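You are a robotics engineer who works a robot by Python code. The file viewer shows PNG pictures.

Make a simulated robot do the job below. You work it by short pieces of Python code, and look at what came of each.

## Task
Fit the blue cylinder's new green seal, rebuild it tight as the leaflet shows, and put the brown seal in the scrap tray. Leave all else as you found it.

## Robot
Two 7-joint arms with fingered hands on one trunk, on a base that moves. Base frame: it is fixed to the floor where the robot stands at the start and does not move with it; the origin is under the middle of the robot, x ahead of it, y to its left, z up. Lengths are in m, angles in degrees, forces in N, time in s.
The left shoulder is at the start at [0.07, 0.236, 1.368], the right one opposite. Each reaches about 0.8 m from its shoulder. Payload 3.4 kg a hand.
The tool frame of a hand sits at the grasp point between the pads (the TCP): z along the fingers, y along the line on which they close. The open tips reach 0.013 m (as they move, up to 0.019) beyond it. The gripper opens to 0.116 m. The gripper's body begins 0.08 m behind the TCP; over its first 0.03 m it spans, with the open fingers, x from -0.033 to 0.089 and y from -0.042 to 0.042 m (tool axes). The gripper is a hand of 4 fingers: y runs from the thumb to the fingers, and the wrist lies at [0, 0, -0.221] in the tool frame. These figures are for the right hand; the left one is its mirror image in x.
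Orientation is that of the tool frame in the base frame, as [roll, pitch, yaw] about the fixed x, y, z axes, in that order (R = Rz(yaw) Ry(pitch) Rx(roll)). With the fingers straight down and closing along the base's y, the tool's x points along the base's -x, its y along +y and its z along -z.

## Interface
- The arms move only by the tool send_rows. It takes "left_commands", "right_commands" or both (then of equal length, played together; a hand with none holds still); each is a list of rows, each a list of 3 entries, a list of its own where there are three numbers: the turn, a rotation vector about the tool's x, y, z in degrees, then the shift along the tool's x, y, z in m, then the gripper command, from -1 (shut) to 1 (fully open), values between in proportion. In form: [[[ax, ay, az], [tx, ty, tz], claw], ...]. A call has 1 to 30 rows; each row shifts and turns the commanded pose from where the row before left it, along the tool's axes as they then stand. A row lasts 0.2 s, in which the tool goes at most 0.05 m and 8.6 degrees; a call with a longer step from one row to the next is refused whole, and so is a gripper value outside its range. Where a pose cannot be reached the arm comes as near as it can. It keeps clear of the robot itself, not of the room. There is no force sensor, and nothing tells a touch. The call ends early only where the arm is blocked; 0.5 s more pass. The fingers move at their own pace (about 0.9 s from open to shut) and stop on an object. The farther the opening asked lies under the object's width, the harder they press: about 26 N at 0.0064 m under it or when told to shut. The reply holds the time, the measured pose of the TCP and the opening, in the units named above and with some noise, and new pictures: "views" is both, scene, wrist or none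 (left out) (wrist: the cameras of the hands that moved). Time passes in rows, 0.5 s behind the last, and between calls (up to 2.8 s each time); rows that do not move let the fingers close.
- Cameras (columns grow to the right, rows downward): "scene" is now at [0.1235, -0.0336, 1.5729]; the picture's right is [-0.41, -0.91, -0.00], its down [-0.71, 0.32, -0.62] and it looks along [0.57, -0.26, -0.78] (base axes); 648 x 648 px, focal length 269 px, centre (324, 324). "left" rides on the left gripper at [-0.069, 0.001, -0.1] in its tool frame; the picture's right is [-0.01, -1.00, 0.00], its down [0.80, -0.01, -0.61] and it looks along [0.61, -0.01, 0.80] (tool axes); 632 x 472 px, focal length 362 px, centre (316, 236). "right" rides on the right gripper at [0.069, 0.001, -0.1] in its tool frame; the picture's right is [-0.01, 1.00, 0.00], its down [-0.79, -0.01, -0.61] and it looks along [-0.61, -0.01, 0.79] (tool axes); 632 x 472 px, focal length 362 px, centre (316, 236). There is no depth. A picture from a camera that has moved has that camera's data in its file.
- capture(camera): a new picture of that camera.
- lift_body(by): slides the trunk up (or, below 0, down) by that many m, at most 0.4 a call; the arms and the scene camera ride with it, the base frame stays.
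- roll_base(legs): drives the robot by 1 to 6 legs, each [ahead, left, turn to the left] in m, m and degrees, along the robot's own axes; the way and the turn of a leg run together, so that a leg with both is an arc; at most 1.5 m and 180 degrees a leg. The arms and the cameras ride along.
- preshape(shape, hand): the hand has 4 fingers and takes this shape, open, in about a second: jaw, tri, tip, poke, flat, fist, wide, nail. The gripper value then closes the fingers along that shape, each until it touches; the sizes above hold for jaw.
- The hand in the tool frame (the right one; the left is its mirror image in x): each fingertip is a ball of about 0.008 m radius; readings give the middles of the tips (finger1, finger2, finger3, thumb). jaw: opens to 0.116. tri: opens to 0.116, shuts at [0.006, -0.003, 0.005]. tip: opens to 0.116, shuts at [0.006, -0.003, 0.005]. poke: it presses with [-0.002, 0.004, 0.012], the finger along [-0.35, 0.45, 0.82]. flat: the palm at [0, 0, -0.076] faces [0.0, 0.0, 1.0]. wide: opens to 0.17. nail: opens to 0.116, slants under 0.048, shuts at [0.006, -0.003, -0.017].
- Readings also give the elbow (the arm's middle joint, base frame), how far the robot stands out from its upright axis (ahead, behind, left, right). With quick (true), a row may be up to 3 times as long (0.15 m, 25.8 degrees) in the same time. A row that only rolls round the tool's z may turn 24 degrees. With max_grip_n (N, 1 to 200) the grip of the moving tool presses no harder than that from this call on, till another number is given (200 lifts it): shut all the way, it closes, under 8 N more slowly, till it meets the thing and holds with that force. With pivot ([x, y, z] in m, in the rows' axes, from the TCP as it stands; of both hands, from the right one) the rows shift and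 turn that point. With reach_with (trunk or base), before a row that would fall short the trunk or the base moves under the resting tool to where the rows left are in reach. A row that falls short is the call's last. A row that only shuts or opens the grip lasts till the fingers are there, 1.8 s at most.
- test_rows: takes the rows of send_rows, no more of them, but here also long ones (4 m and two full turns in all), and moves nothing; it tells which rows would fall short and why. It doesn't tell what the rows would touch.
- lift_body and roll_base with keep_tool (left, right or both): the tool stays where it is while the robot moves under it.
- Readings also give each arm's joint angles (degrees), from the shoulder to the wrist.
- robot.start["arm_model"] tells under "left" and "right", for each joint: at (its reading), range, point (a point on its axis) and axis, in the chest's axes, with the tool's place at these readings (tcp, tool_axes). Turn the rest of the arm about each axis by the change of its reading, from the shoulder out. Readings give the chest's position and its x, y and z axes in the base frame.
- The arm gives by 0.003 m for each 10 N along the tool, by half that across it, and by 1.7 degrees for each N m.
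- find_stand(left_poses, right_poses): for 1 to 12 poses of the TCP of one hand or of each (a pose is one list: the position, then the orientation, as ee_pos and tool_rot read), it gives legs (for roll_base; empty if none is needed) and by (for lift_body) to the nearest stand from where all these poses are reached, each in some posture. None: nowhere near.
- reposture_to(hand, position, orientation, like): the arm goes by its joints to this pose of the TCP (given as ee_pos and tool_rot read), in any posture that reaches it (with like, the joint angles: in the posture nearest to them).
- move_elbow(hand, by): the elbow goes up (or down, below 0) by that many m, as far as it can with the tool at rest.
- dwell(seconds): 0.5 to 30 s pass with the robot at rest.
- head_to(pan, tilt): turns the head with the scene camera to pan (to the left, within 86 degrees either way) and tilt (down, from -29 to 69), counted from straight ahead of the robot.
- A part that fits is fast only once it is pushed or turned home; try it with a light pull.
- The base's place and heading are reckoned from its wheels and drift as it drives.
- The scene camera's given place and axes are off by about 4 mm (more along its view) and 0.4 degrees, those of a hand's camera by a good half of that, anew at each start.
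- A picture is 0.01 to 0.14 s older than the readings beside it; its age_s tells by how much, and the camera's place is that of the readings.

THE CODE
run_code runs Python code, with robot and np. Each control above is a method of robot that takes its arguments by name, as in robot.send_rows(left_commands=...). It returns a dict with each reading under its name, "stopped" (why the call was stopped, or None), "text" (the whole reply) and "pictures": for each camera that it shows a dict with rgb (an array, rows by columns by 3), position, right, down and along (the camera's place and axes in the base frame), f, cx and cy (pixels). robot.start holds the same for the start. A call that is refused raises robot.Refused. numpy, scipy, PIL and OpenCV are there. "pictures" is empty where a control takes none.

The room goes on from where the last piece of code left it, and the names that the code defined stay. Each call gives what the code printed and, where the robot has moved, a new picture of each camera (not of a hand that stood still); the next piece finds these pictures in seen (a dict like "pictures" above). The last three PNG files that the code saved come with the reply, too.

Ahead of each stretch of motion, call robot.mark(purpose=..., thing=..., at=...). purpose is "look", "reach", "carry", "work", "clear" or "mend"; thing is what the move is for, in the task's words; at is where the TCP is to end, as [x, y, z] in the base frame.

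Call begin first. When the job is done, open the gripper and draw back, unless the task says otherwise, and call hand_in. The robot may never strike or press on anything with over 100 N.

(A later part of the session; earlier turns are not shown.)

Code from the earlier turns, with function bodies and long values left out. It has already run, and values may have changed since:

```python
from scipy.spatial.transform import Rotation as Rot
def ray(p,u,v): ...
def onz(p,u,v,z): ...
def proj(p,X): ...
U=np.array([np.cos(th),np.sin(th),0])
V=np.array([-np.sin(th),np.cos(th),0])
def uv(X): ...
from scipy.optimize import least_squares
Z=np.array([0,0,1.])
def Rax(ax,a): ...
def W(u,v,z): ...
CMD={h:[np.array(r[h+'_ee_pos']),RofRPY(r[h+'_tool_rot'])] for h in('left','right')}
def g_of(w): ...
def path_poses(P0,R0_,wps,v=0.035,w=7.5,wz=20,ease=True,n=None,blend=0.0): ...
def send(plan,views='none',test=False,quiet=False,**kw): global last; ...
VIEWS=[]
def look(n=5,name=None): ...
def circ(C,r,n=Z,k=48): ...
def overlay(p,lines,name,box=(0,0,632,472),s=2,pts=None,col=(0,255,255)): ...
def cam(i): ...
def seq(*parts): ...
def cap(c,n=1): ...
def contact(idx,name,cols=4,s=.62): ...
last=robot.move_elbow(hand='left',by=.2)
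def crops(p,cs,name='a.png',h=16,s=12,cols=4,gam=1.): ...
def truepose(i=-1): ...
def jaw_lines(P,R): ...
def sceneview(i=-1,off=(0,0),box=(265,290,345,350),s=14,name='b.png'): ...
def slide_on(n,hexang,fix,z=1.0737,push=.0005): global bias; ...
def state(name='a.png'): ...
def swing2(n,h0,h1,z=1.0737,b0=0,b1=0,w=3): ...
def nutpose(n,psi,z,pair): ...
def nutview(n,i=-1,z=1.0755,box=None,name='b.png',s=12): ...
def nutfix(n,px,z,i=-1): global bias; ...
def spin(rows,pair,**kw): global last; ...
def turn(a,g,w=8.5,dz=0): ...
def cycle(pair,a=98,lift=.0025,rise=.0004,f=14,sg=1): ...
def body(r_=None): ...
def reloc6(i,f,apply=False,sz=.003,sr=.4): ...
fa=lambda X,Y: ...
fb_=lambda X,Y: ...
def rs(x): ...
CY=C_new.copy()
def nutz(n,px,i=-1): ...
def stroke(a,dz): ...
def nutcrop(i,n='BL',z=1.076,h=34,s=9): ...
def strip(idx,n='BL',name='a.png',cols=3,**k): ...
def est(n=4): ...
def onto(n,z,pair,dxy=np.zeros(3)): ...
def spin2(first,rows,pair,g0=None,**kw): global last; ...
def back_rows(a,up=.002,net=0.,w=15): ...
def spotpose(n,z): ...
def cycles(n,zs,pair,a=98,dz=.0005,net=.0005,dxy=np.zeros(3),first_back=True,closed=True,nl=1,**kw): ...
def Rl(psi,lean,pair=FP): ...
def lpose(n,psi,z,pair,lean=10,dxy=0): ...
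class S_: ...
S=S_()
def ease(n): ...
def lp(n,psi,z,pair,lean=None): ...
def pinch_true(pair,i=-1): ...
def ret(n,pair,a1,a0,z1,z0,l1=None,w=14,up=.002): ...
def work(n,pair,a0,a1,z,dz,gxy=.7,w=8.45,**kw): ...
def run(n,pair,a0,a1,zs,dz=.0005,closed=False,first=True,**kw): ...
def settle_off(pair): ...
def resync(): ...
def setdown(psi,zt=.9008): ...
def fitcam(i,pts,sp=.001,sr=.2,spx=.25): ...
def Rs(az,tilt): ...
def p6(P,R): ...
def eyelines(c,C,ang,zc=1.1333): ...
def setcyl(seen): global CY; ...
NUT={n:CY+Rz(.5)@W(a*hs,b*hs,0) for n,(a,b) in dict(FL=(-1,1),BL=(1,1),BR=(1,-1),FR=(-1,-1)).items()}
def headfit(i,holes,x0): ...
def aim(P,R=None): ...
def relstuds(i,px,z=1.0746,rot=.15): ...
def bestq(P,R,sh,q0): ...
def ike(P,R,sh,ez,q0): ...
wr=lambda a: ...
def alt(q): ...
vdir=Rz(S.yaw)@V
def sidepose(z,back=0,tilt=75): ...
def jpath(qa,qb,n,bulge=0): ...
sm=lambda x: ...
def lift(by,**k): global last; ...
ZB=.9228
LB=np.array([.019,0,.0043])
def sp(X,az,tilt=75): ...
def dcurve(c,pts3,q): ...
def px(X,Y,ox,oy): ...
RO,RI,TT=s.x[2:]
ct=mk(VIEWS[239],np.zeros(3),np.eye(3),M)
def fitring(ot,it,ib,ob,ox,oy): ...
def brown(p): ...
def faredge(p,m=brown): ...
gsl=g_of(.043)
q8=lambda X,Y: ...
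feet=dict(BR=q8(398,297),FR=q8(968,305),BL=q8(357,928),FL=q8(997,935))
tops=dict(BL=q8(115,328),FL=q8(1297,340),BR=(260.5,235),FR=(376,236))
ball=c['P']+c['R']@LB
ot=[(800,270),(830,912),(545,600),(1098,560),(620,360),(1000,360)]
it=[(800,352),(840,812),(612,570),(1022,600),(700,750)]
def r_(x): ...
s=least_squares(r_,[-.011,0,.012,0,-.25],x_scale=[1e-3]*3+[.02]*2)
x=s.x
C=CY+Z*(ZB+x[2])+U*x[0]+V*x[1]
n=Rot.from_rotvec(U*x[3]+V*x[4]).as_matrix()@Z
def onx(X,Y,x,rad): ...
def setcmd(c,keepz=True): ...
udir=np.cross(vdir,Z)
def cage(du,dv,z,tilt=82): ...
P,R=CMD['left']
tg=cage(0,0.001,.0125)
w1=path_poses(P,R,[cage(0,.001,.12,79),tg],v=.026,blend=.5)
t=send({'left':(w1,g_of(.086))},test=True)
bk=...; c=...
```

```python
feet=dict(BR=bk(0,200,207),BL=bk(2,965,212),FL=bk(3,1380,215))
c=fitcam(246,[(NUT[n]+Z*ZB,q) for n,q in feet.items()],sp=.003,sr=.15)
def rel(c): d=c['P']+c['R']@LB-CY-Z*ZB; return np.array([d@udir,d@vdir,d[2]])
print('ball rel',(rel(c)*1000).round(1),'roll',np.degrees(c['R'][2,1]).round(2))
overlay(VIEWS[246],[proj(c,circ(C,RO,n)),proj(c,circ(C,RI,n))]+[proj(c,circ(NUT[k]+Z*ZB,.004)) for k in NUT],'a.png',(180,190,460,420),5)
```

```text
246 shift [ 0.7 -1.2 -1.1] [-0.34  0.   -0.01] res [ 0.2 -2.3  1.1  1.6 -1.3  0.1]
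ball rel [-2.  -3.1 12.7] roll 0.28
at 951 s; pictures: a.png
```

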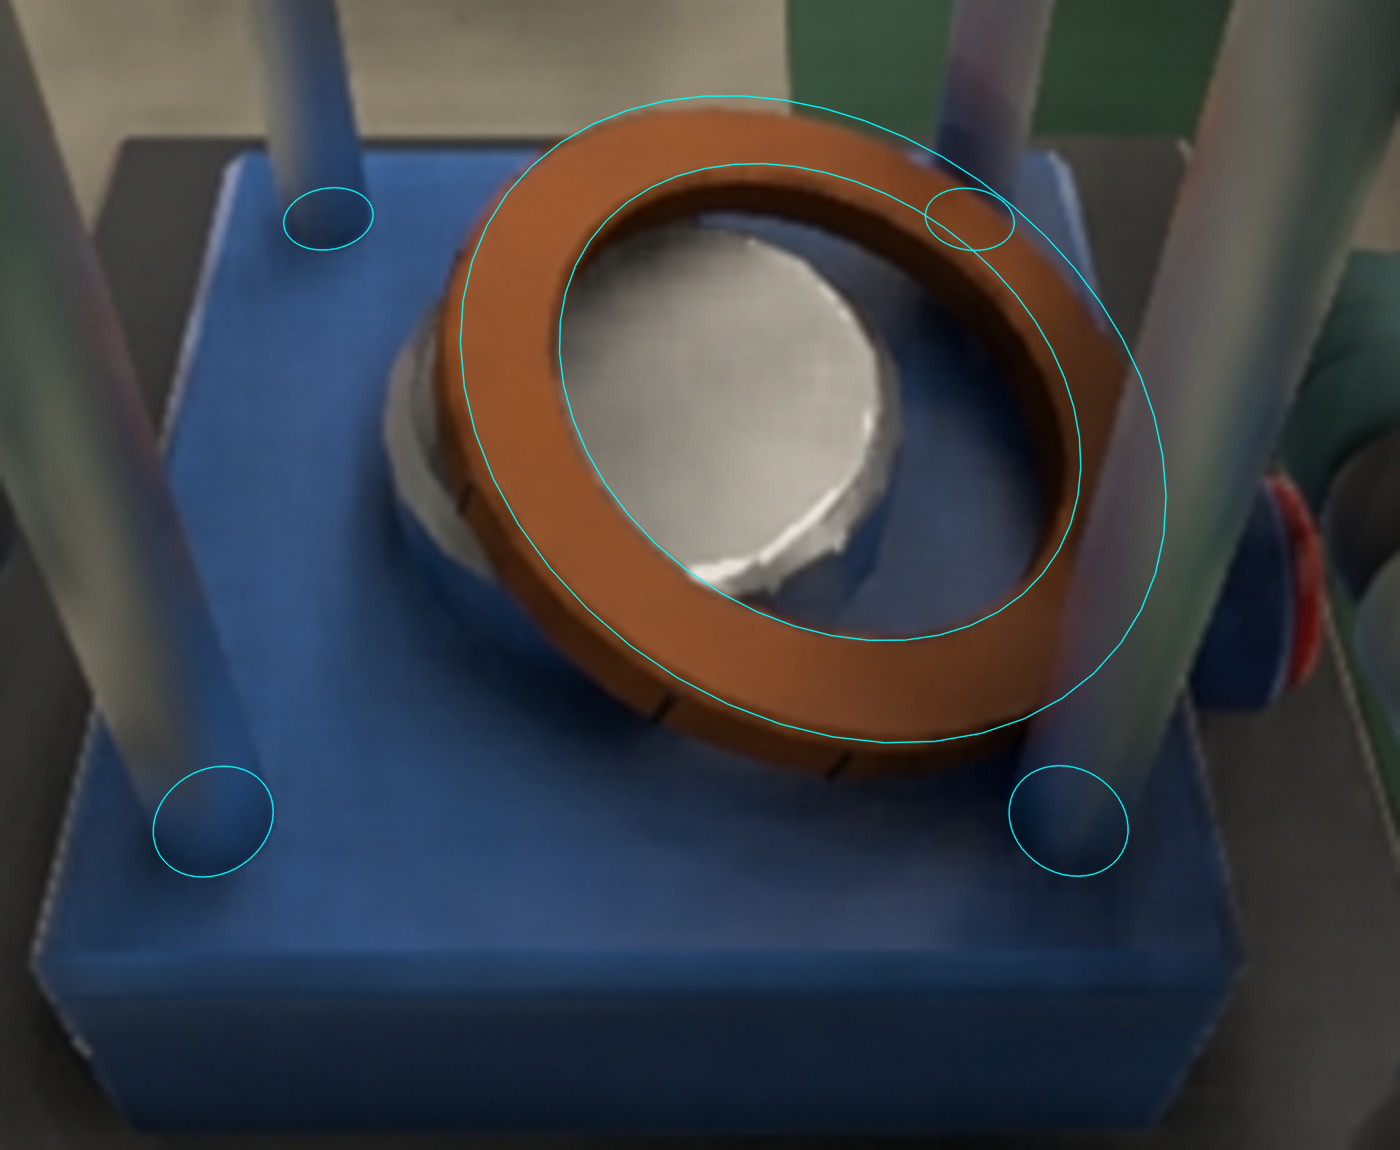

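```python
setcmd(c,keepz=False); P,R=CMD['left']
st=[(.009,.0085,.086),(.009,.0082,.077),(.0055,.0082,.073),(.002,.0085,.069),(-.002,.009,.065),(-.006,.0095,.061),(-.009,.0095,.057)]
ps=[cage(0,dv,z) for dv,z,w in st]; gs_=[g_of(w) for dv,z,w in st]
robot.mark(purpose='mend',thing='brown seal',at=[float(x) for x in ps[-1][0]])
send(seq((path_poses(P,R,[ps[0]],n=2),gs_[0]),(ps[1:],gs_[1:]))); p=look(3,'a.png'); print(last['left_fingertips'])
def feetcrop(name='b.png'):
    global bk
    i=len(VIEWS)-1; VIEWS[i]['load']=20; c=cam(i); cs=[proj(c,NUT[n]+Z*ZB).round() for n in('BR','FR','BL','FL')]; bk=crops(VIEWS[i],cs,name,h=16,s=12,gam=.7)
feetcrop()
```

```text
setcmd [-2.  -4.   0.2] [-0.41 -0.2  -0.29]
left uvz [ 0.6723 -0.4608  0.9518] err mm [0.6 2.7 0.1] rot err [0.47 0.34 0.35] w 0.0561 q [60.1, 59.5, -98.2, 53.4, 5.2, 80.6, 144.8] chest z 1.2479 
view 247
[[-0.0189, 0.0358, 0.0049], [0.0186, 0.0355, 0.006], [0.0198, -0.0361, 0.0049], [-0.0189, -0.0359, 0.0051]]
at 954 s; pictures: scene, left, a.png, b.png
```

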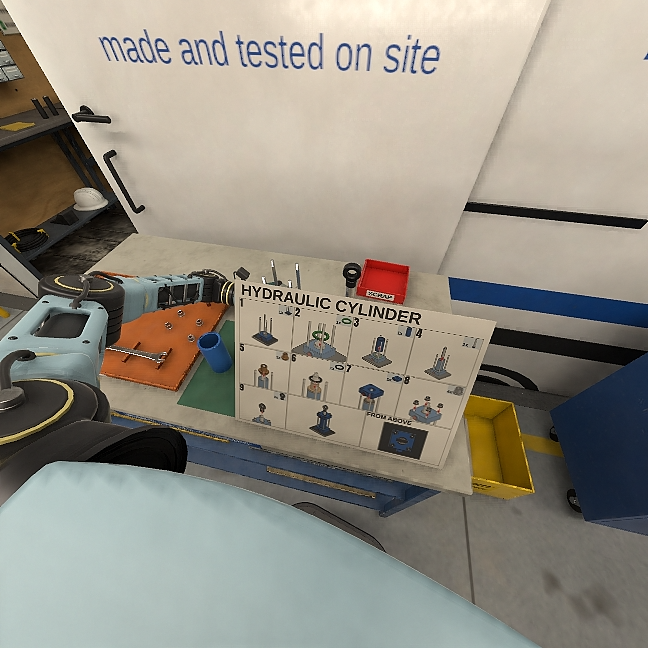

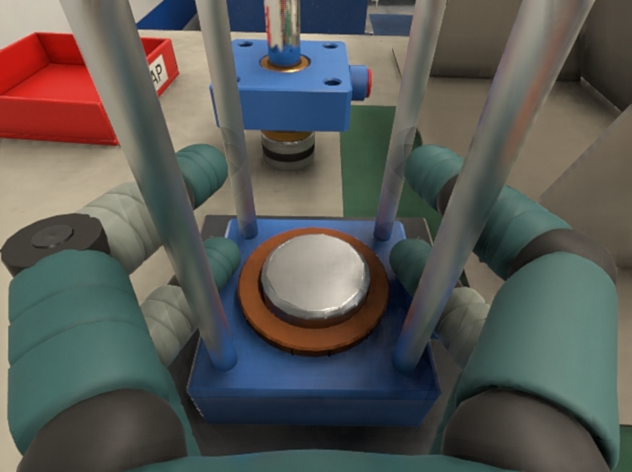

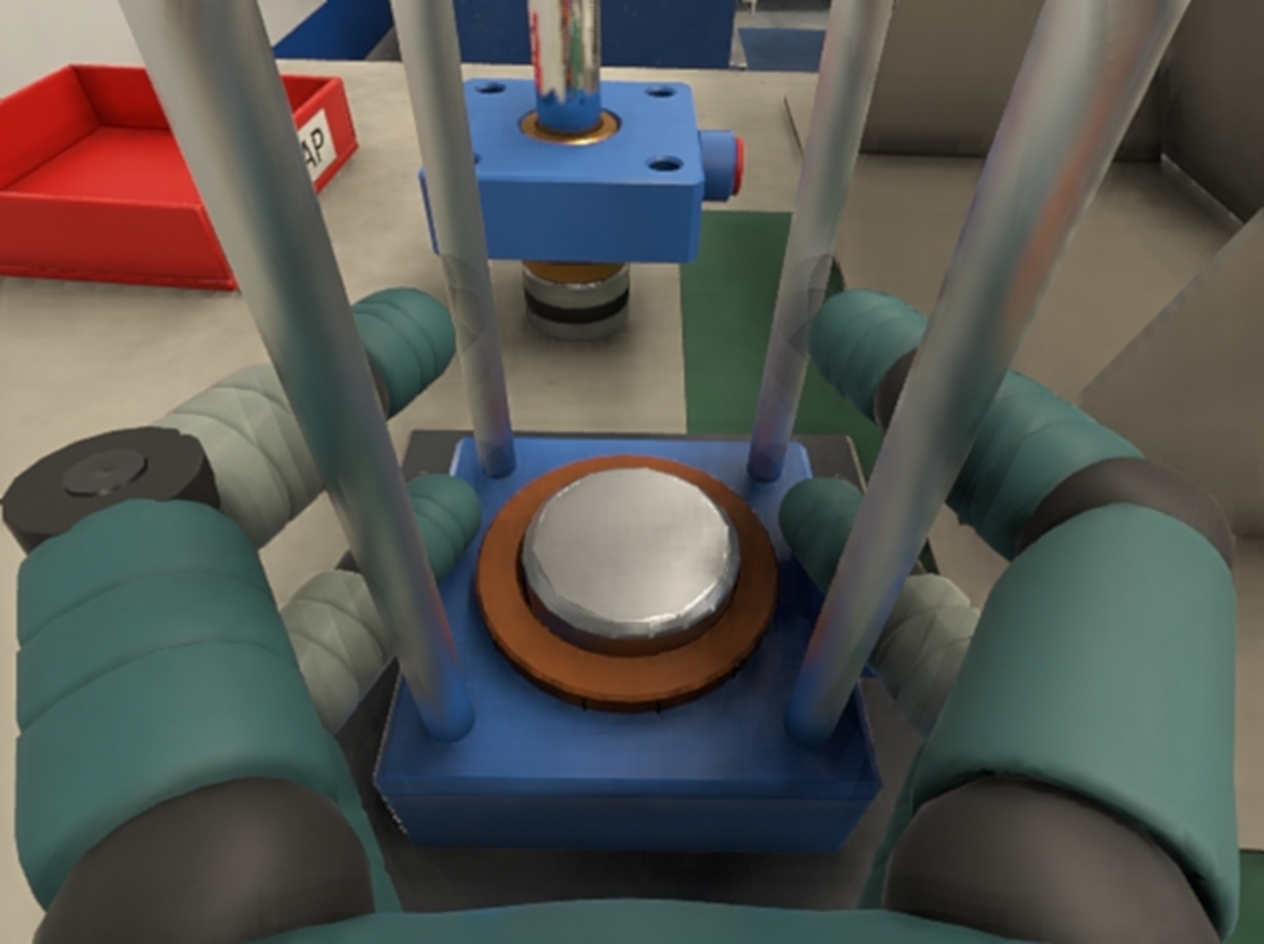

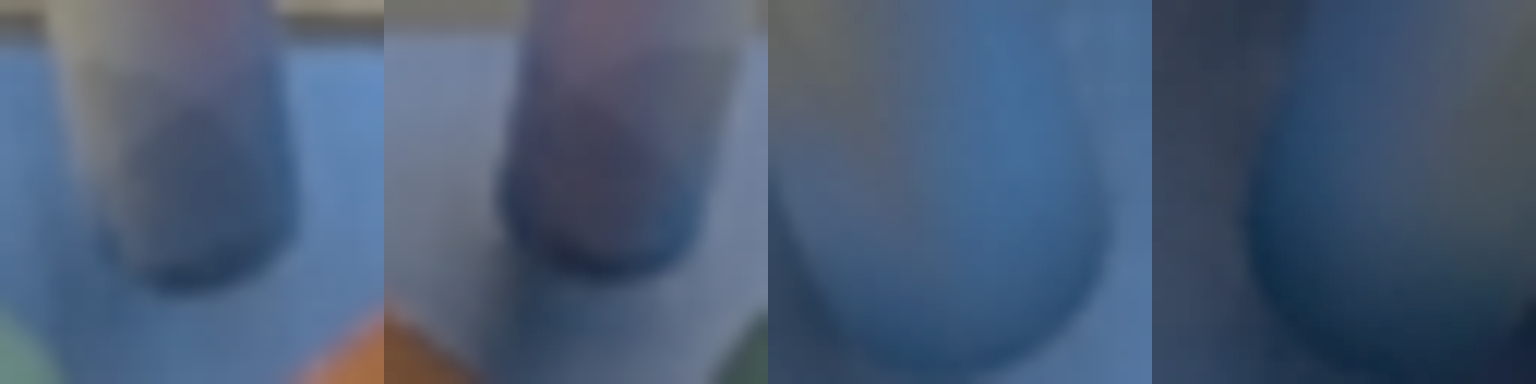

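```python
feet=dict(BR=bk(0,198,218),FR=bk(1,600,210),BL=bk(2,958,235),FL=bk(3,1400,240))
c=fitcam(247,[(NUT[n]+Z*ZB,q) for n,q in feet.items()],sp=.003,sr=.15)
print('ball rel',(rel(c)*1000).round(1),'roll',np.degrees(c['R'][2,1]).round(2))
P,R=CMD['left']; off=P-c['P']
def cg(du,dv,z): return (CY+udir*du+vdir*dv+Z*(ZB+z)-c['R']@LB+off,R)
robot.mark(purpose='mend',thing='brown seal',at=[float(x) for x in cg(0,-.009,.015)[0]])
gw=g_of(.046)
send(seq((path_poses(P,R,[cg(0.0003,-.0003,.0068)],n=2),g_of(.060)),([cg(.0003,-.0003,.0068)],gw),([cg(.0003,-.0003,z) for z in(.010,.016,.0215)],gw)),max_grip_n=7); p=look(1); print(faredge(p),last['left_fingertips'])
if abs(last['left_fingertips'][1][1]-last['left_fingertips'][2][1])>.0635:
    send(seq(([cg(.0003,dv,z) for dv,z in((-.004,.022),(-.009,.0215),(-.009,.018),(-.009,.015))],gw))); look(1); print(last['left_fingertips'])
contact(range(248,len(VIEWS)),'a.png',cols=2,s=1.3)
```

```text
247 shift [ 0.9 -2.  -1.3] [-0.35  0.12 -0.08] res [-0.5 -0.7  1.2 -1.4  1.4  0.8 -1.9  0.8]
ball rel [ 0.7 -7.4  8.9] roll -0.51
left uvz [ 0.6723 -0.4532  0.9655] err mm [1.  3.3 1.2] rot err [0.47 0.34 0.25] w 0.0465 q [64.6, 61.6, -102.9, 55.7, 7.1, 80.7, 145.2] chest z 1.2452 
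view 248
218 [[-0.0194, 0.0309, 0.0048], [0.0187, 0.034, 0.0049], [0.0193, -0.0326, 0.005], [-0.0193, -0.0316, 0.0048]]
left uvz [ 0.672  -0.4626  0.9606] err mm [0.6 2.6 2.8] rot err [0.36 0.32 0.25] w 0.0444 q [63.9, 60.6, -102.7, 55.8, 7.3, 79.7, 144.6] chest z 1.2443 
view 249
[[-0.0194, 0.0309, 0.0048], [0.0189, 0.0288, 0.0054], [0.0188, -0.0277, 0.0041], [-0.0193, -0.0316, 0.0048]]
at 958 s; pictures: scene, left, a.png
```

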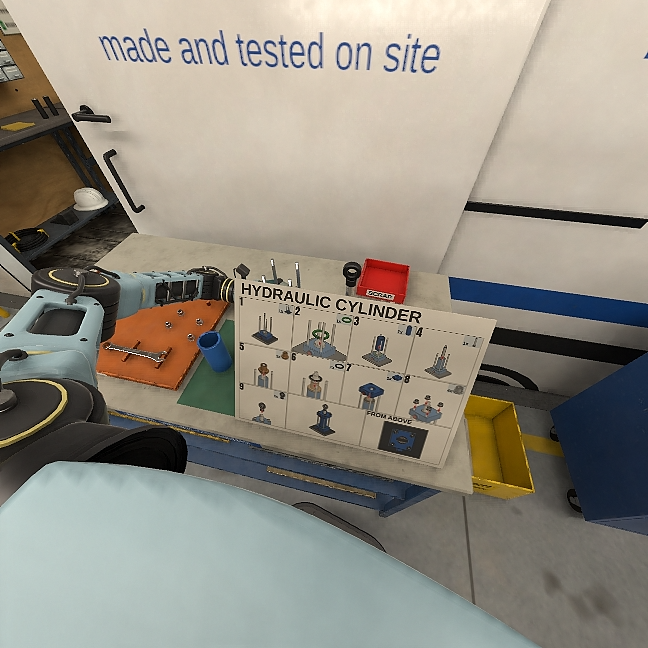

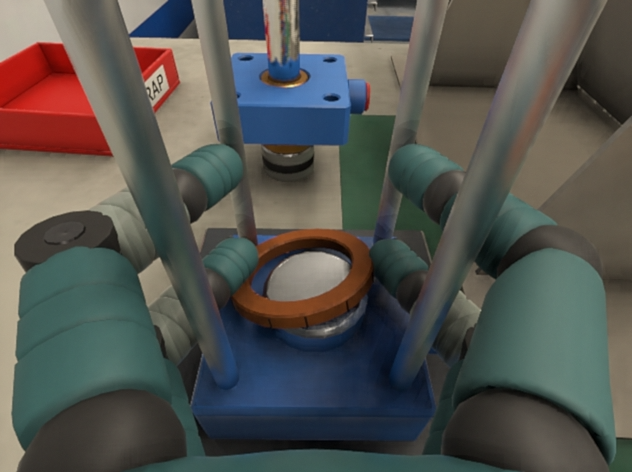

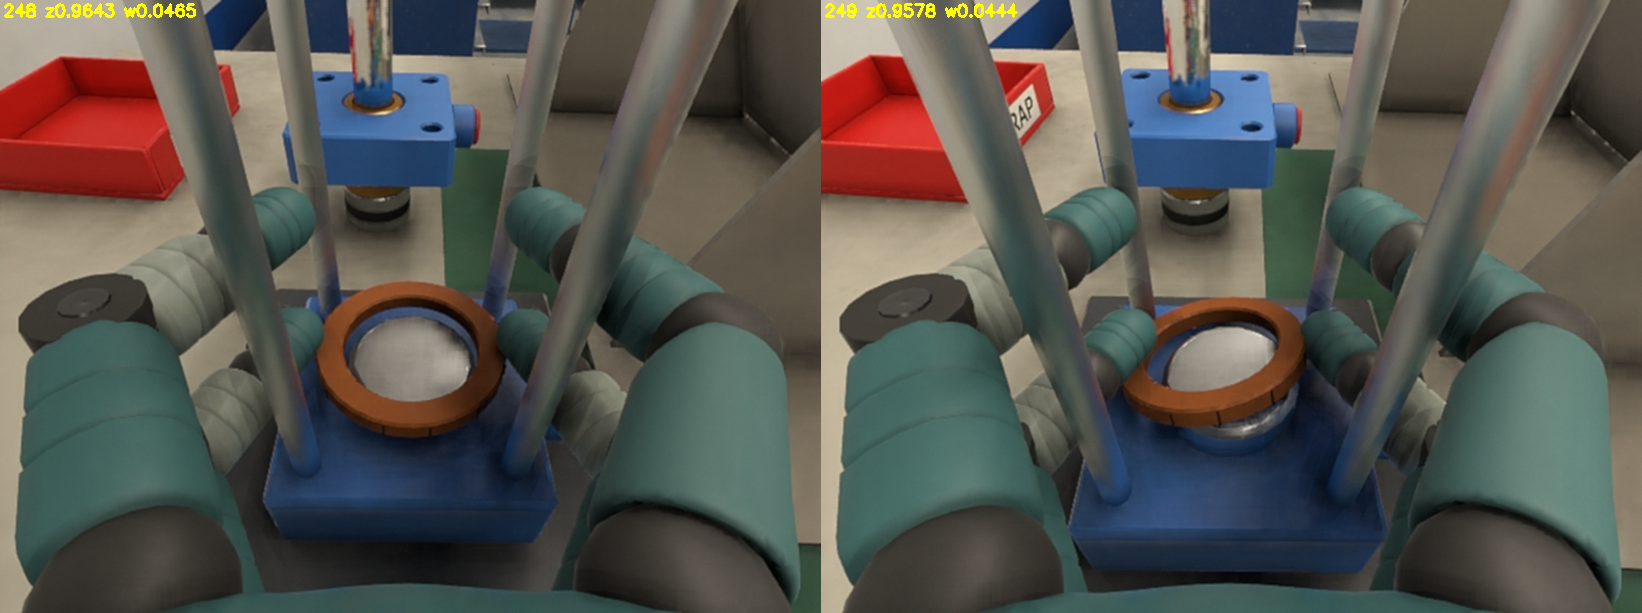

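```python
p=look(5); overlay(p,[],'a.png',(190,210,440,400),6); feetcrop(); print(last['left_fingertips'])
```

```text
view 250
[[-0.0194, 0.0309, 0.0048], [0.0189, 0.0288, 0.0054], [0.0188, -0.0277, 0.0041], [-0.0193, -0.0316, 0.0048]]
at 958 s; pictures: a.png, b.png
```

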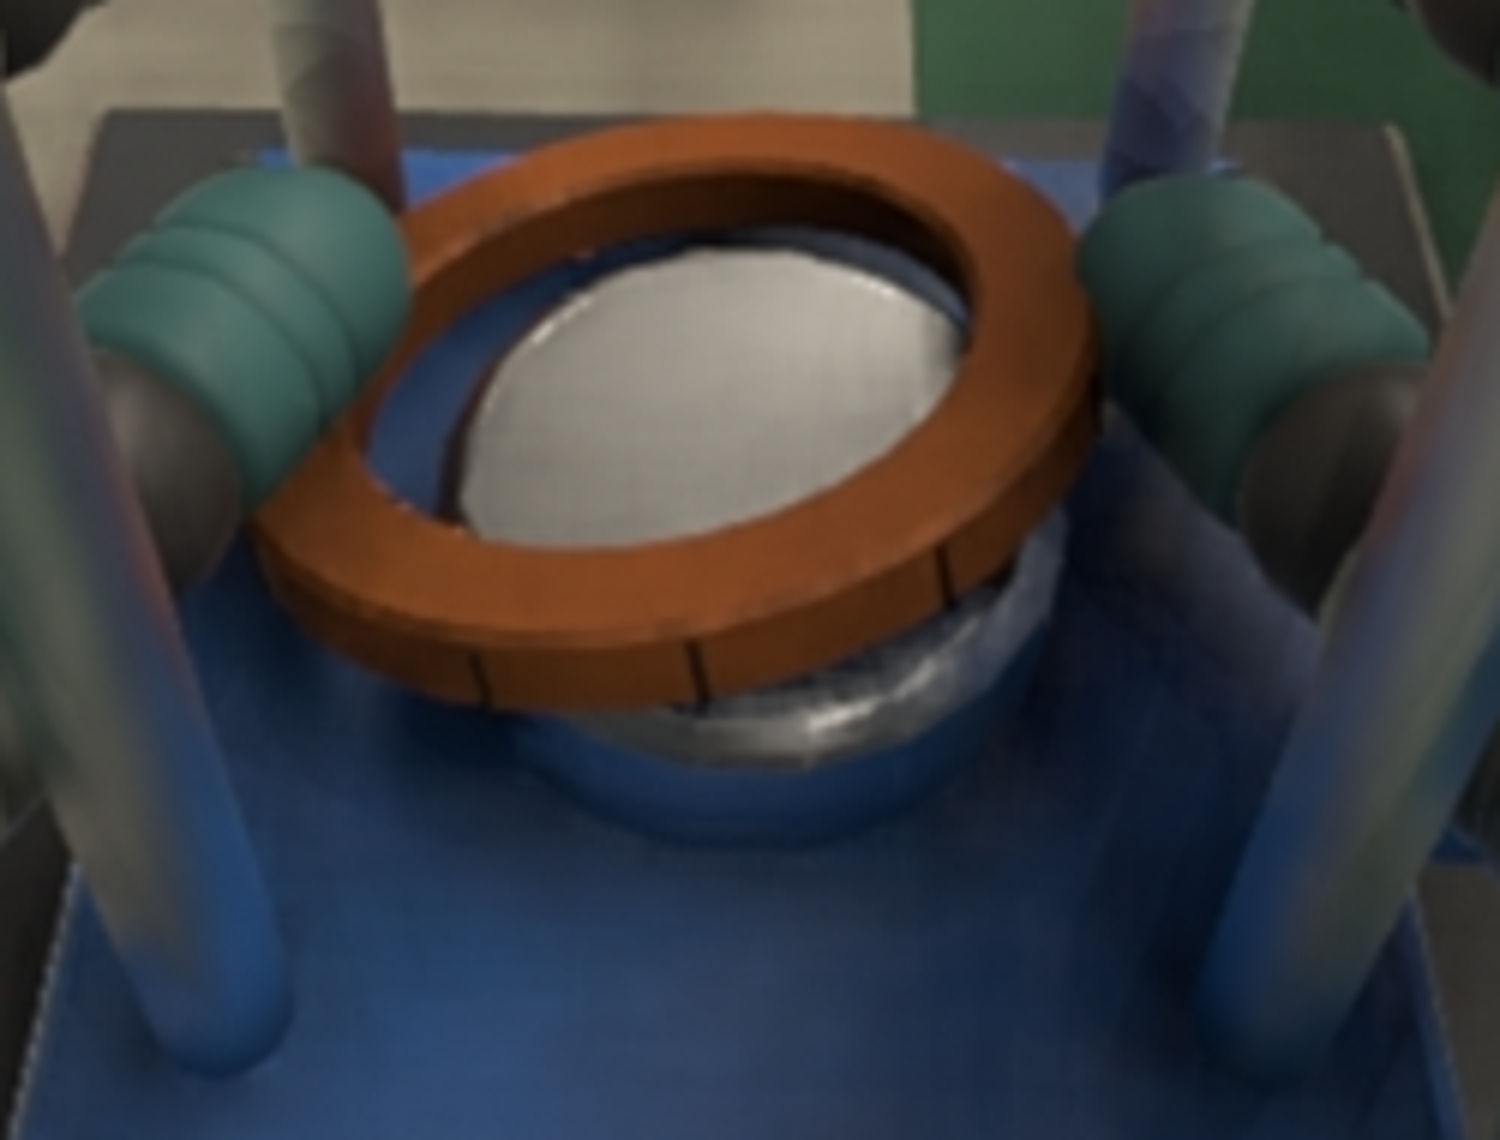

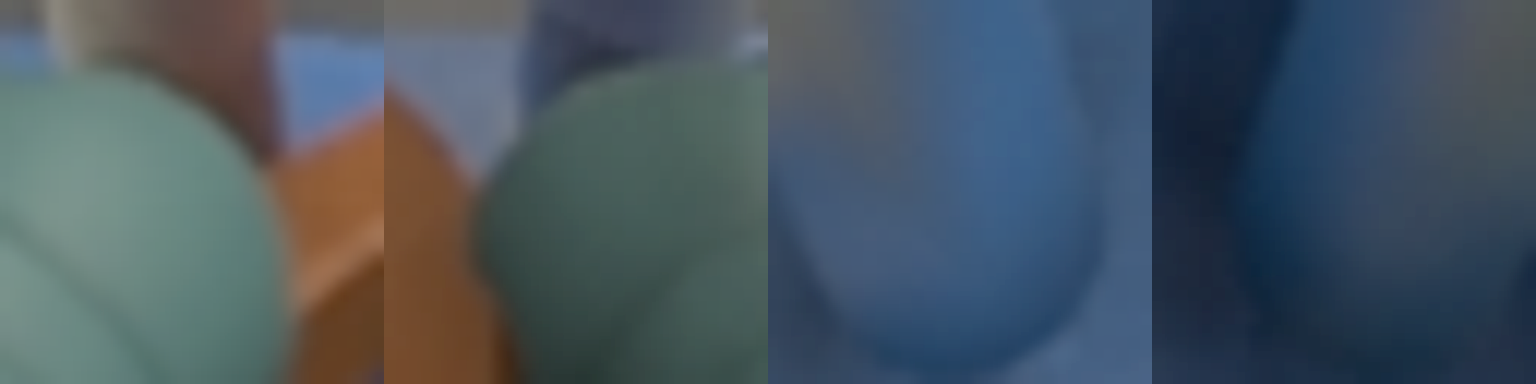

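```python
q6=lambda X,Y: np.array([190+X/6,210+Y/6])
feet=dict(BL=bk(2,950,235),FL=bk(3,1390,240))
c=fitcam(250,[(NUT[n]+Z*ZB,q) for n,q in feet.items()],sp=.0015,sr=.15); print('ball rel',(rel(c)*1000).round(1))
def ringfit(c,ot,it,ib,ob,qf,x0,z0=ZB,C0=None,rest=.002):
    C0=CY if C0 is None else C0
    def pose(x): return C0+Z*(z0+x[2])+udir*x[0]+vdir*x[1],Rot.from_rotvec(udir*x[3]+vdir*x[4]).as_matrix()@Z
    def r_(x):
        C,n=pose(x); low=(circ(C-n*.0053,RO,n)[:,2].min()-z0)
        return [dcurve(c,circ(C,RO,n,k=96),qf(*q)) for q in ot]+[dcurve(c,circ(C,RI,n,k=96),qf(*q)) for q in it]+[dcurve(c,circ(C-n*.0053,RI,n,k=96),qf(*q)) for q in ib]+[dcurve(c,circ(C-n*.0053,RO,n,k=96),qf(*q)) for q in ob]+[low/rest]
    s=least_squares(r_,x0,x_scale=[1e-3]*3+[.02]*2); C,n=pose(s.x); Cm=C-n*.00265
    e=np.cross(vdir,n); e/=np.linalg.norm(e); f=lambda X:(np.array([(X-C0)@udir,(X-C0)@vdir,X[2]-z0])*1000).round(1)
    print('mid',f(Cm),'tilt',np.degrees(s.x[3:]).round(1),'edges',f(Cm+e*RO),f(Cm-e*RO),'res',s.fun.round(1)); return C,n
C,n=ringfit(c,[(770,113),(560,155),(1000,170),(1095,320),(940,540),(690,638),(472,645),(255,530)],[(770,170),(560,212),(975,290),(600,548),(800,505),(362,440)],[(760,226),(560,265)],[(950,612),(705,700),(490,708)],q6,[.005,-.008,.013,.25,.15])
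overlay(VIEWS[250],[proj(c,circ(C,RO,n)),proj(c,circ(C,RI,n)),proj(c,circ(CY+Z*ZB,.019)),proj(c,circ(CY+Z*(ZB+.011),.017))],'a.png',(190,210,440,400),5)
```

```text
250 shift [ 0.6 -2.3 -2.4] [-0.03  0.03  0.05] res [ 0.2  0.2 -0.3 -0.2]
ball rel [  0.6 -10.6  15. ]
mid [ 5.3 -9.3  8.2] tilt [14.8 10.7] edges [32.3 -9.3  2.9] [-21.7  -9.3  13.4] res [-0.7  0.6  0.4  0.1 -0.7 -0.8 -0.8 -1.1  0.2  1.5  0.7  1.3  0.8  1.5
 -0.6 -0.7 -0.5  0.9  0.3 -1.5]
at 958 s; pictures: a.png
```

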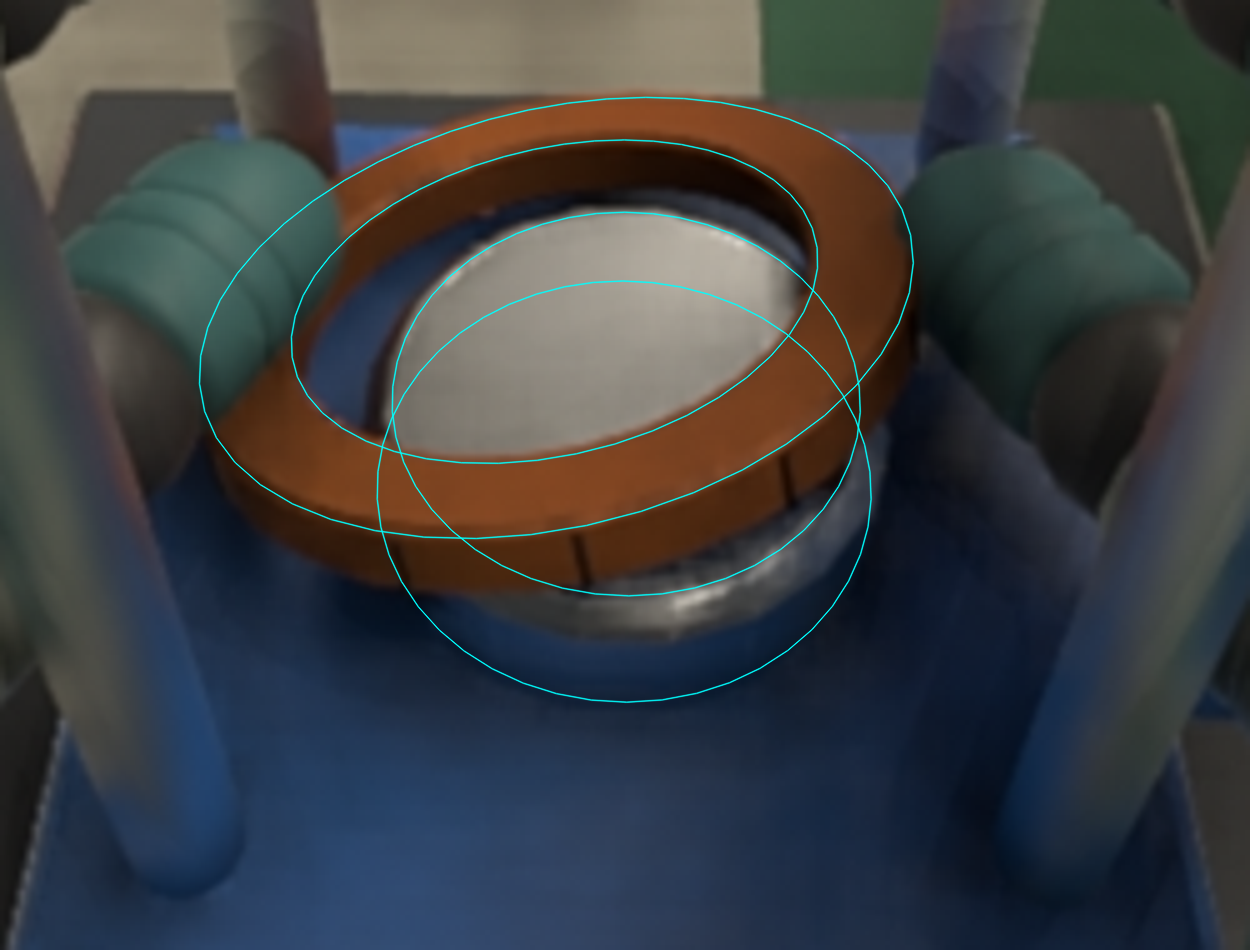

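```python
P,R=CMD['left']; r0=rel(c)+[0,0,.0008]
def cg(du,dv,z): return (P+udir*(du-r0[0])+vdir*(dv-r0[1])+Z*(z-r0[2]),R)
robot.mark(purpose='mend',thing='brown seal',at=[float(x) for x in cg(0,-.0095,.009)[0]])
send(seq(([cg(.001,-.0105,.0165)],g_of(.072)),([cg(.0015,-.0095,.013),cg(.0015,-.0085,.0085),cg(.0015,-.0085,.0085)],g_of(.072)),([cg(.001,-.0085,.0085),cg(.0005,-.009,.0087),cg(0,-.0095,.009),cg(0,-.0095,.009)],[g_of(w) for w in(.068,.064,.060,.0565)])))
p=look(4); overlay(p,[],'a.png',(190,210,440,400),6); feetcrop(); print(last['left_fingertips'])
```

```text
left uvz [ 0.6717 -0.4621  0.9523] err mm [0.9 2.  1.3] rot err [0.37 0.36 0.15] w 0.0553 q [62.9, 60.1, -102.6, 55.0, 7.6, 79.9, 143.8] chest z 1.2442 
view 251
[[-0.019, 0.0363, 0.0048], [0.0193, 0.036, 0.0054], [0.0193, -0.0358, 0.0056], [-0.0186, -0.0357, 0.0048]]
at 961 s; pictures: scene, left, a.png, b.png
```

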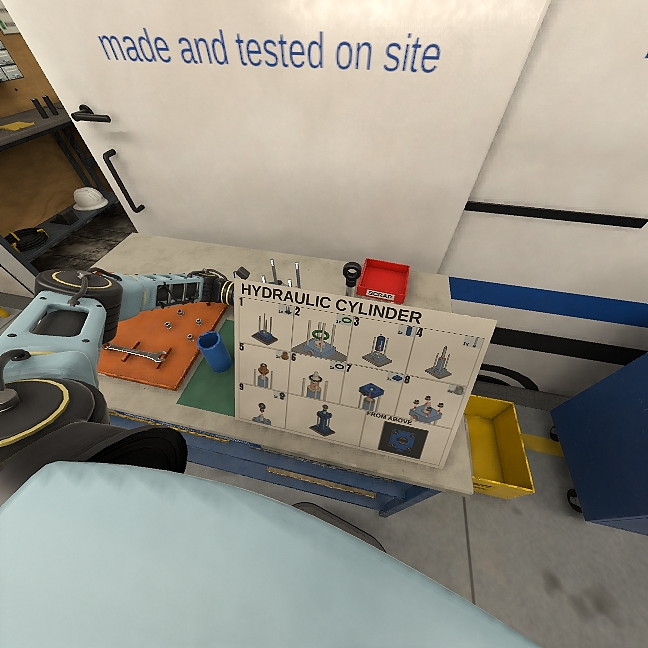

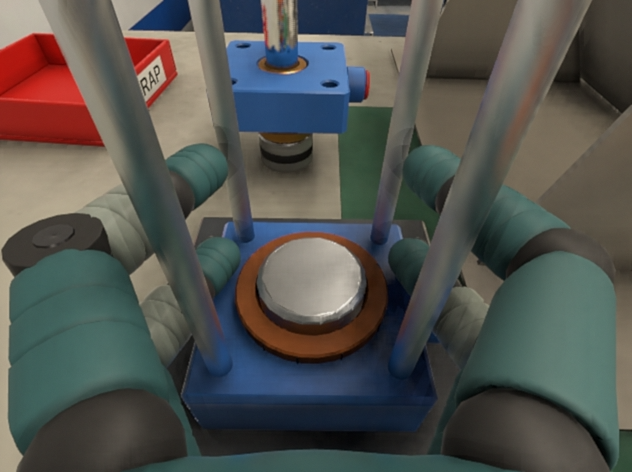

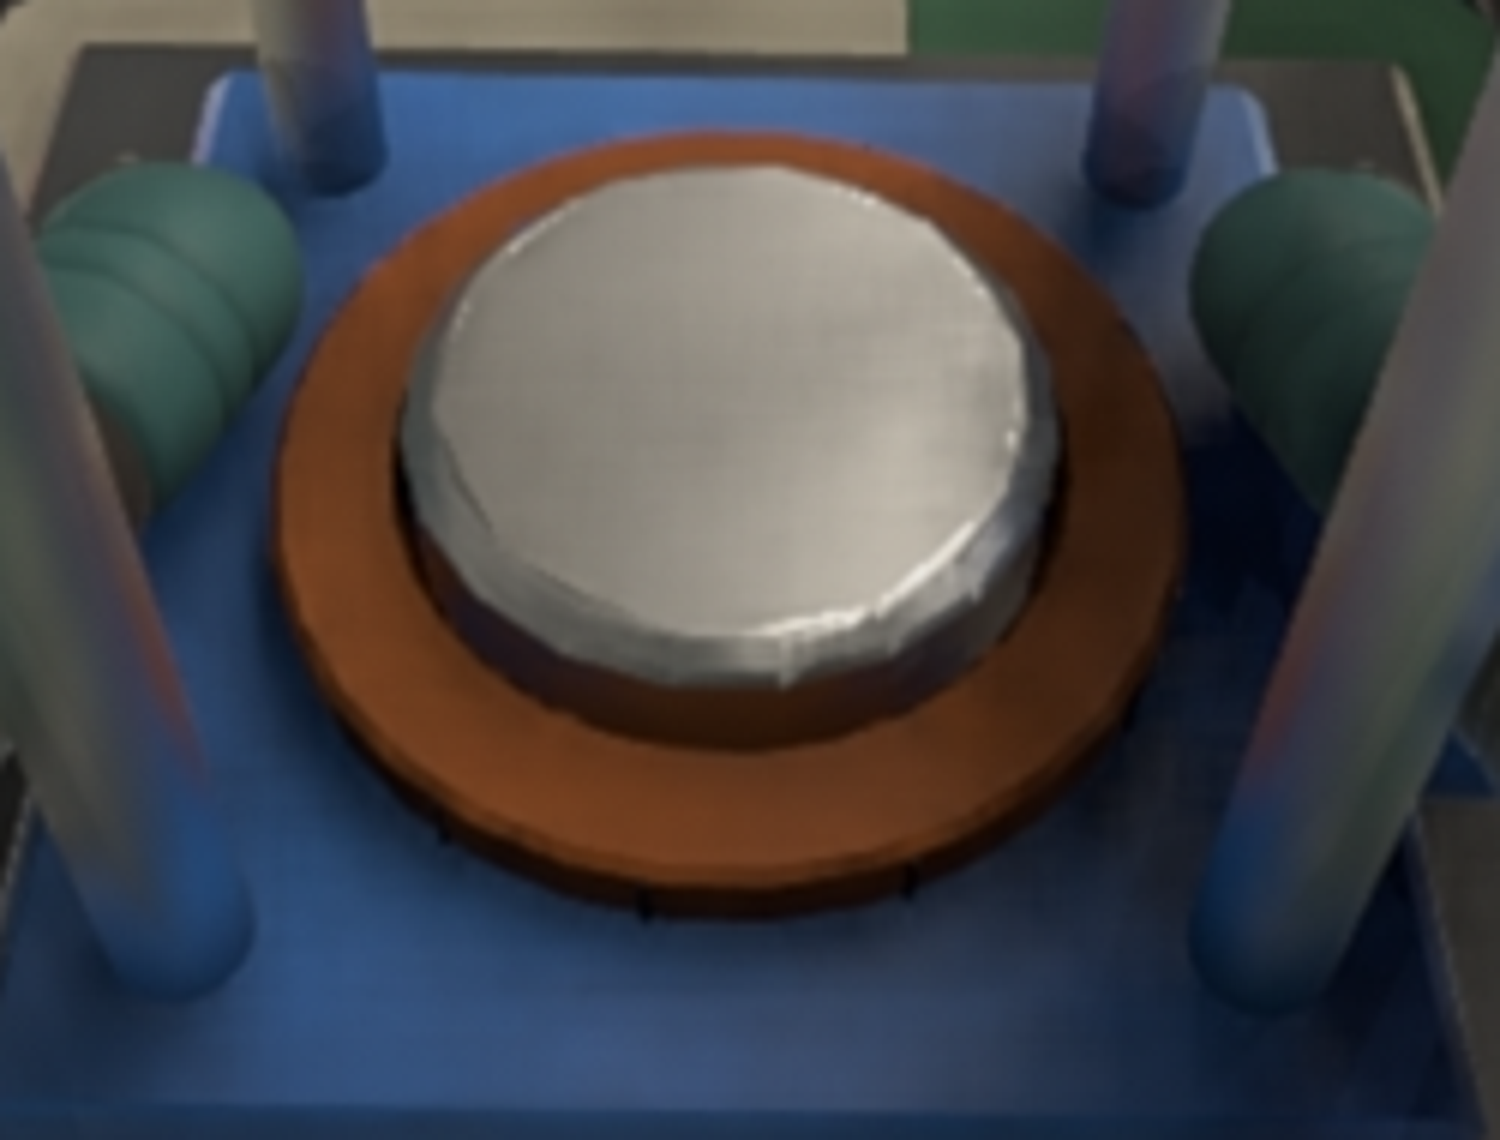

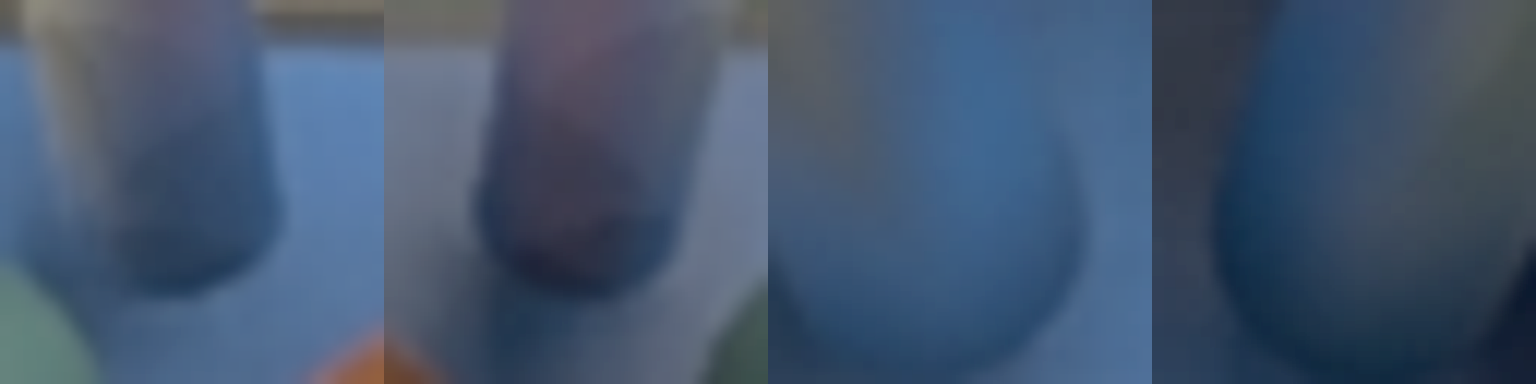

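```python
feet=dict(BR=bk(0,180,228),FR=bk(1,578,225),BL=bk(2,935,245),FL=bk(3,1362,245))
c=fitcam(251,[(NUT[n]+Z*ZB,q) for n,q in feet.items()],sp=.003,sr=.15)
r0=rel(c); print('ball rel',(r0*1000).round(1),'roll',np.degrees(c['R'][2,1]).round(2))
C,n=ringfit(c,[(735,128),(735,885),(277,505),(1185,510)],[(735,750),(395,470),(1068,470)],[],[(735,918)],q6,[0,0,.005,0,0],rest=.0003)
rc=np.array([(C-CY)@udir,(C-CY)@vdir])
P,R=CMD['left']; R=Rax(-vdir,0)@R
pin=cg(rc[0],rc[1],.0064)
ups=[cg(rc[0],rc[1],.009),cg(rc[0],rc[1],.015),cg(-.0005,-.001,.024),cg(-.0008,-.006,.033),cg(-.001,-.009,.046)]+[cg(-.001-.0015*k/7,-.0095-.001*k/7,z) for k,z in enumerate((.064,.084,.104,.124,.143,.159,.170,.174))]
PS=W(.7215,-.025,0)
P1=ups[-1][0]
wps=[(P1+V*.06+Z*.003,R),sp(W(.69,-.27,1.08),-62,78),sp(W(.70,-.11,.99),-22,76),sp(PS+Z*.925,3,74),sp(PS+Z*.8995,3,74)]
way=path_poses(P1,R,wps,v=.036,w=7.5,blend=.8); print(len(ups),len(way))
t=send({'left':([cg(rc[0],rc[1]-.004,.009),pin]+ups+way,gsl)},test=True)
```

```text
251 shift [ 0.2 -1.9 -0.5] [-0.3  -0.01 -0.06] res [-0.8 -1.1  0.5 -0.7  1.4  0.4 -1.2  0.9]
ball rel [-0.8 -8.9  9.6] roll -0.31
mid [-0.1  0.5  3. ] tilt [-0.8 -0.1] edges [27.4  0.5  3. ] [-27.6   0.5   3. ] res [ 0.2 -1.2  0.2  0.2  0.7 -0.1 -0.   0.6 -0.1]
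13 17
Traceback (most recent call last):
  File "code280", line 13, in <module>
    t=send({'left':([cg(rc[0],rc[1]-.004,.009),pin]+ups+way,gsl)},test=True)
  File "code11", line 63, in send
    t=robot.test_rows(**args); print(t['text']); return t
Refused: the rows must be a list of 1 to 30 entries
at 961 s; pictures: none, as the robot has not moved
```

```python
t=send({'left':([pin]+ups[1::2]+ups[-1:]+way,gsl)},test=True)
def span(): t=last['left_fingertips']; return (t[1][1]-t[2][1])/2
if 'every row' in t['text']:
    gsl=g_of(.047); i0=len(VIEWS)
    robot.mark(purpose='work',thing='brown seal',at=[float(x) for x in pin[0]])
    send(seq(([cg(rc[0],rc[1]-.005,.0092),cg(rc[0],rc[1]-.001,.008),pin],g_of(.061)),([pin],gsl)),max_grip_n=6); print(span(),last['time_s'])
    robot.mark(purpose='carry',thing='brown seal',at=[float(x) for x in way[-1][0]])
    send(seq((ups,gsl)),max_grip_n=2.5); p=look(1); fe=faredge(p); print(fe,span(),last['time_s'])
    if fe and fe<232:
        send(seq((way,gsl))); look(2); print(span(),last['time_s'])
    contact(range(i0,len(VIEWS)),'a.png',cols=2,s=1.2)
```

```text
every row is in reach
left fingertips at the last pose, as now bent (base frame): [[0.714, -0.145, 0.939], [0.703, -0.143, 0.902], [0.692, -0.214, 0.902], [0.702, -0.216, 0.939]]
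left uvz [ 0.673  -0.4533  0.9493] err mm [1.7 1.3 1.5] rot err [0.45 0.23 0.24] w 0.0478 q [62.1, 59.0, -102.4, 51.4, 7.9, 82.4, 143.5] chest z 1.2428 
0.0343 963.4
left uvz [ 0.6692 -0.4656  1.1153] err mm [ 0.1  0.1 -0.1] rot err [0.56 0.31 0.35] w 0.0469 q [81.0, 77.6, -96.2, 79.9, -3.6, 72.8, 167.1] chest z 1.2428 
view 252
217 0.03315 966.7
left uvz [ 0.7191 -0.0236  0.9211] err mm [-3.5  1.4  2.2] rot err [ 0.25  0.16 -0.  ] w 0.0466 q [61.1, 78.6, -127.1, 48.4, 85.7, 44.0, 125.3] chest z 1.245 
view 253
0.0317 970.7
at 971 s; pictures: scene, left, a.png
```

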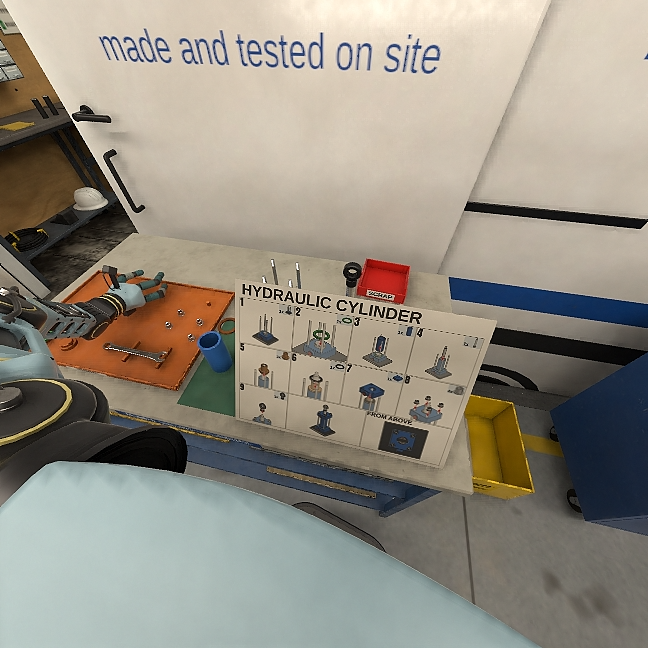

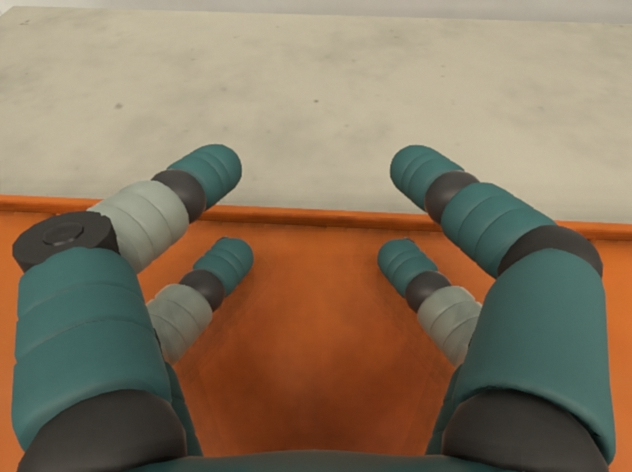

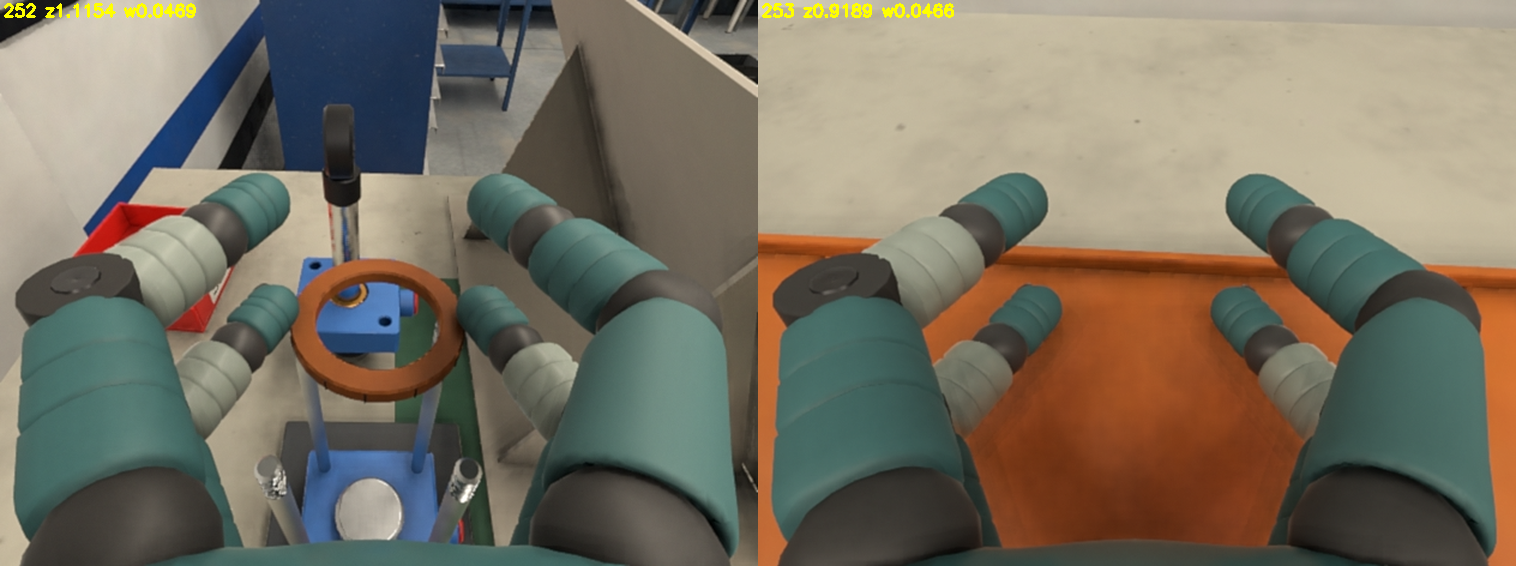

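```python
sc=cap('scene',8); overlay(sc,[],'a.png',(160,280,260,380),12)
print(uv(onz(sc,228,325.5,.884)), 'peg',uv(onz(sc,40+1183/7,250+385/7,.886)),'nutBR',uv(onz(sc,40+1117/7,250+505/7,.893)))
print([ (i,uv(VIEWS[i]['cmd'][0]).round(2)) for i in range(0,len(VIEWS)) if 'cmd' in VIEWS[i] and uv(VIEWS[i]['cmd'][0])[1]>-0.05])
```

```text
[ 0.6436 -0.286   0.884 ] peg [ 0.702  -0.1992  0.886 ] nutBR [ 0.6314 -0.2109  0.893 ]
[(76, array([ 0.49, -0.04,  0.93])), (240, array([ 0.66, -0.  ,  0.93])), (253, array([ 0.72, -0.02,  0.92]))]
at 971 s; pictures: a.png
```

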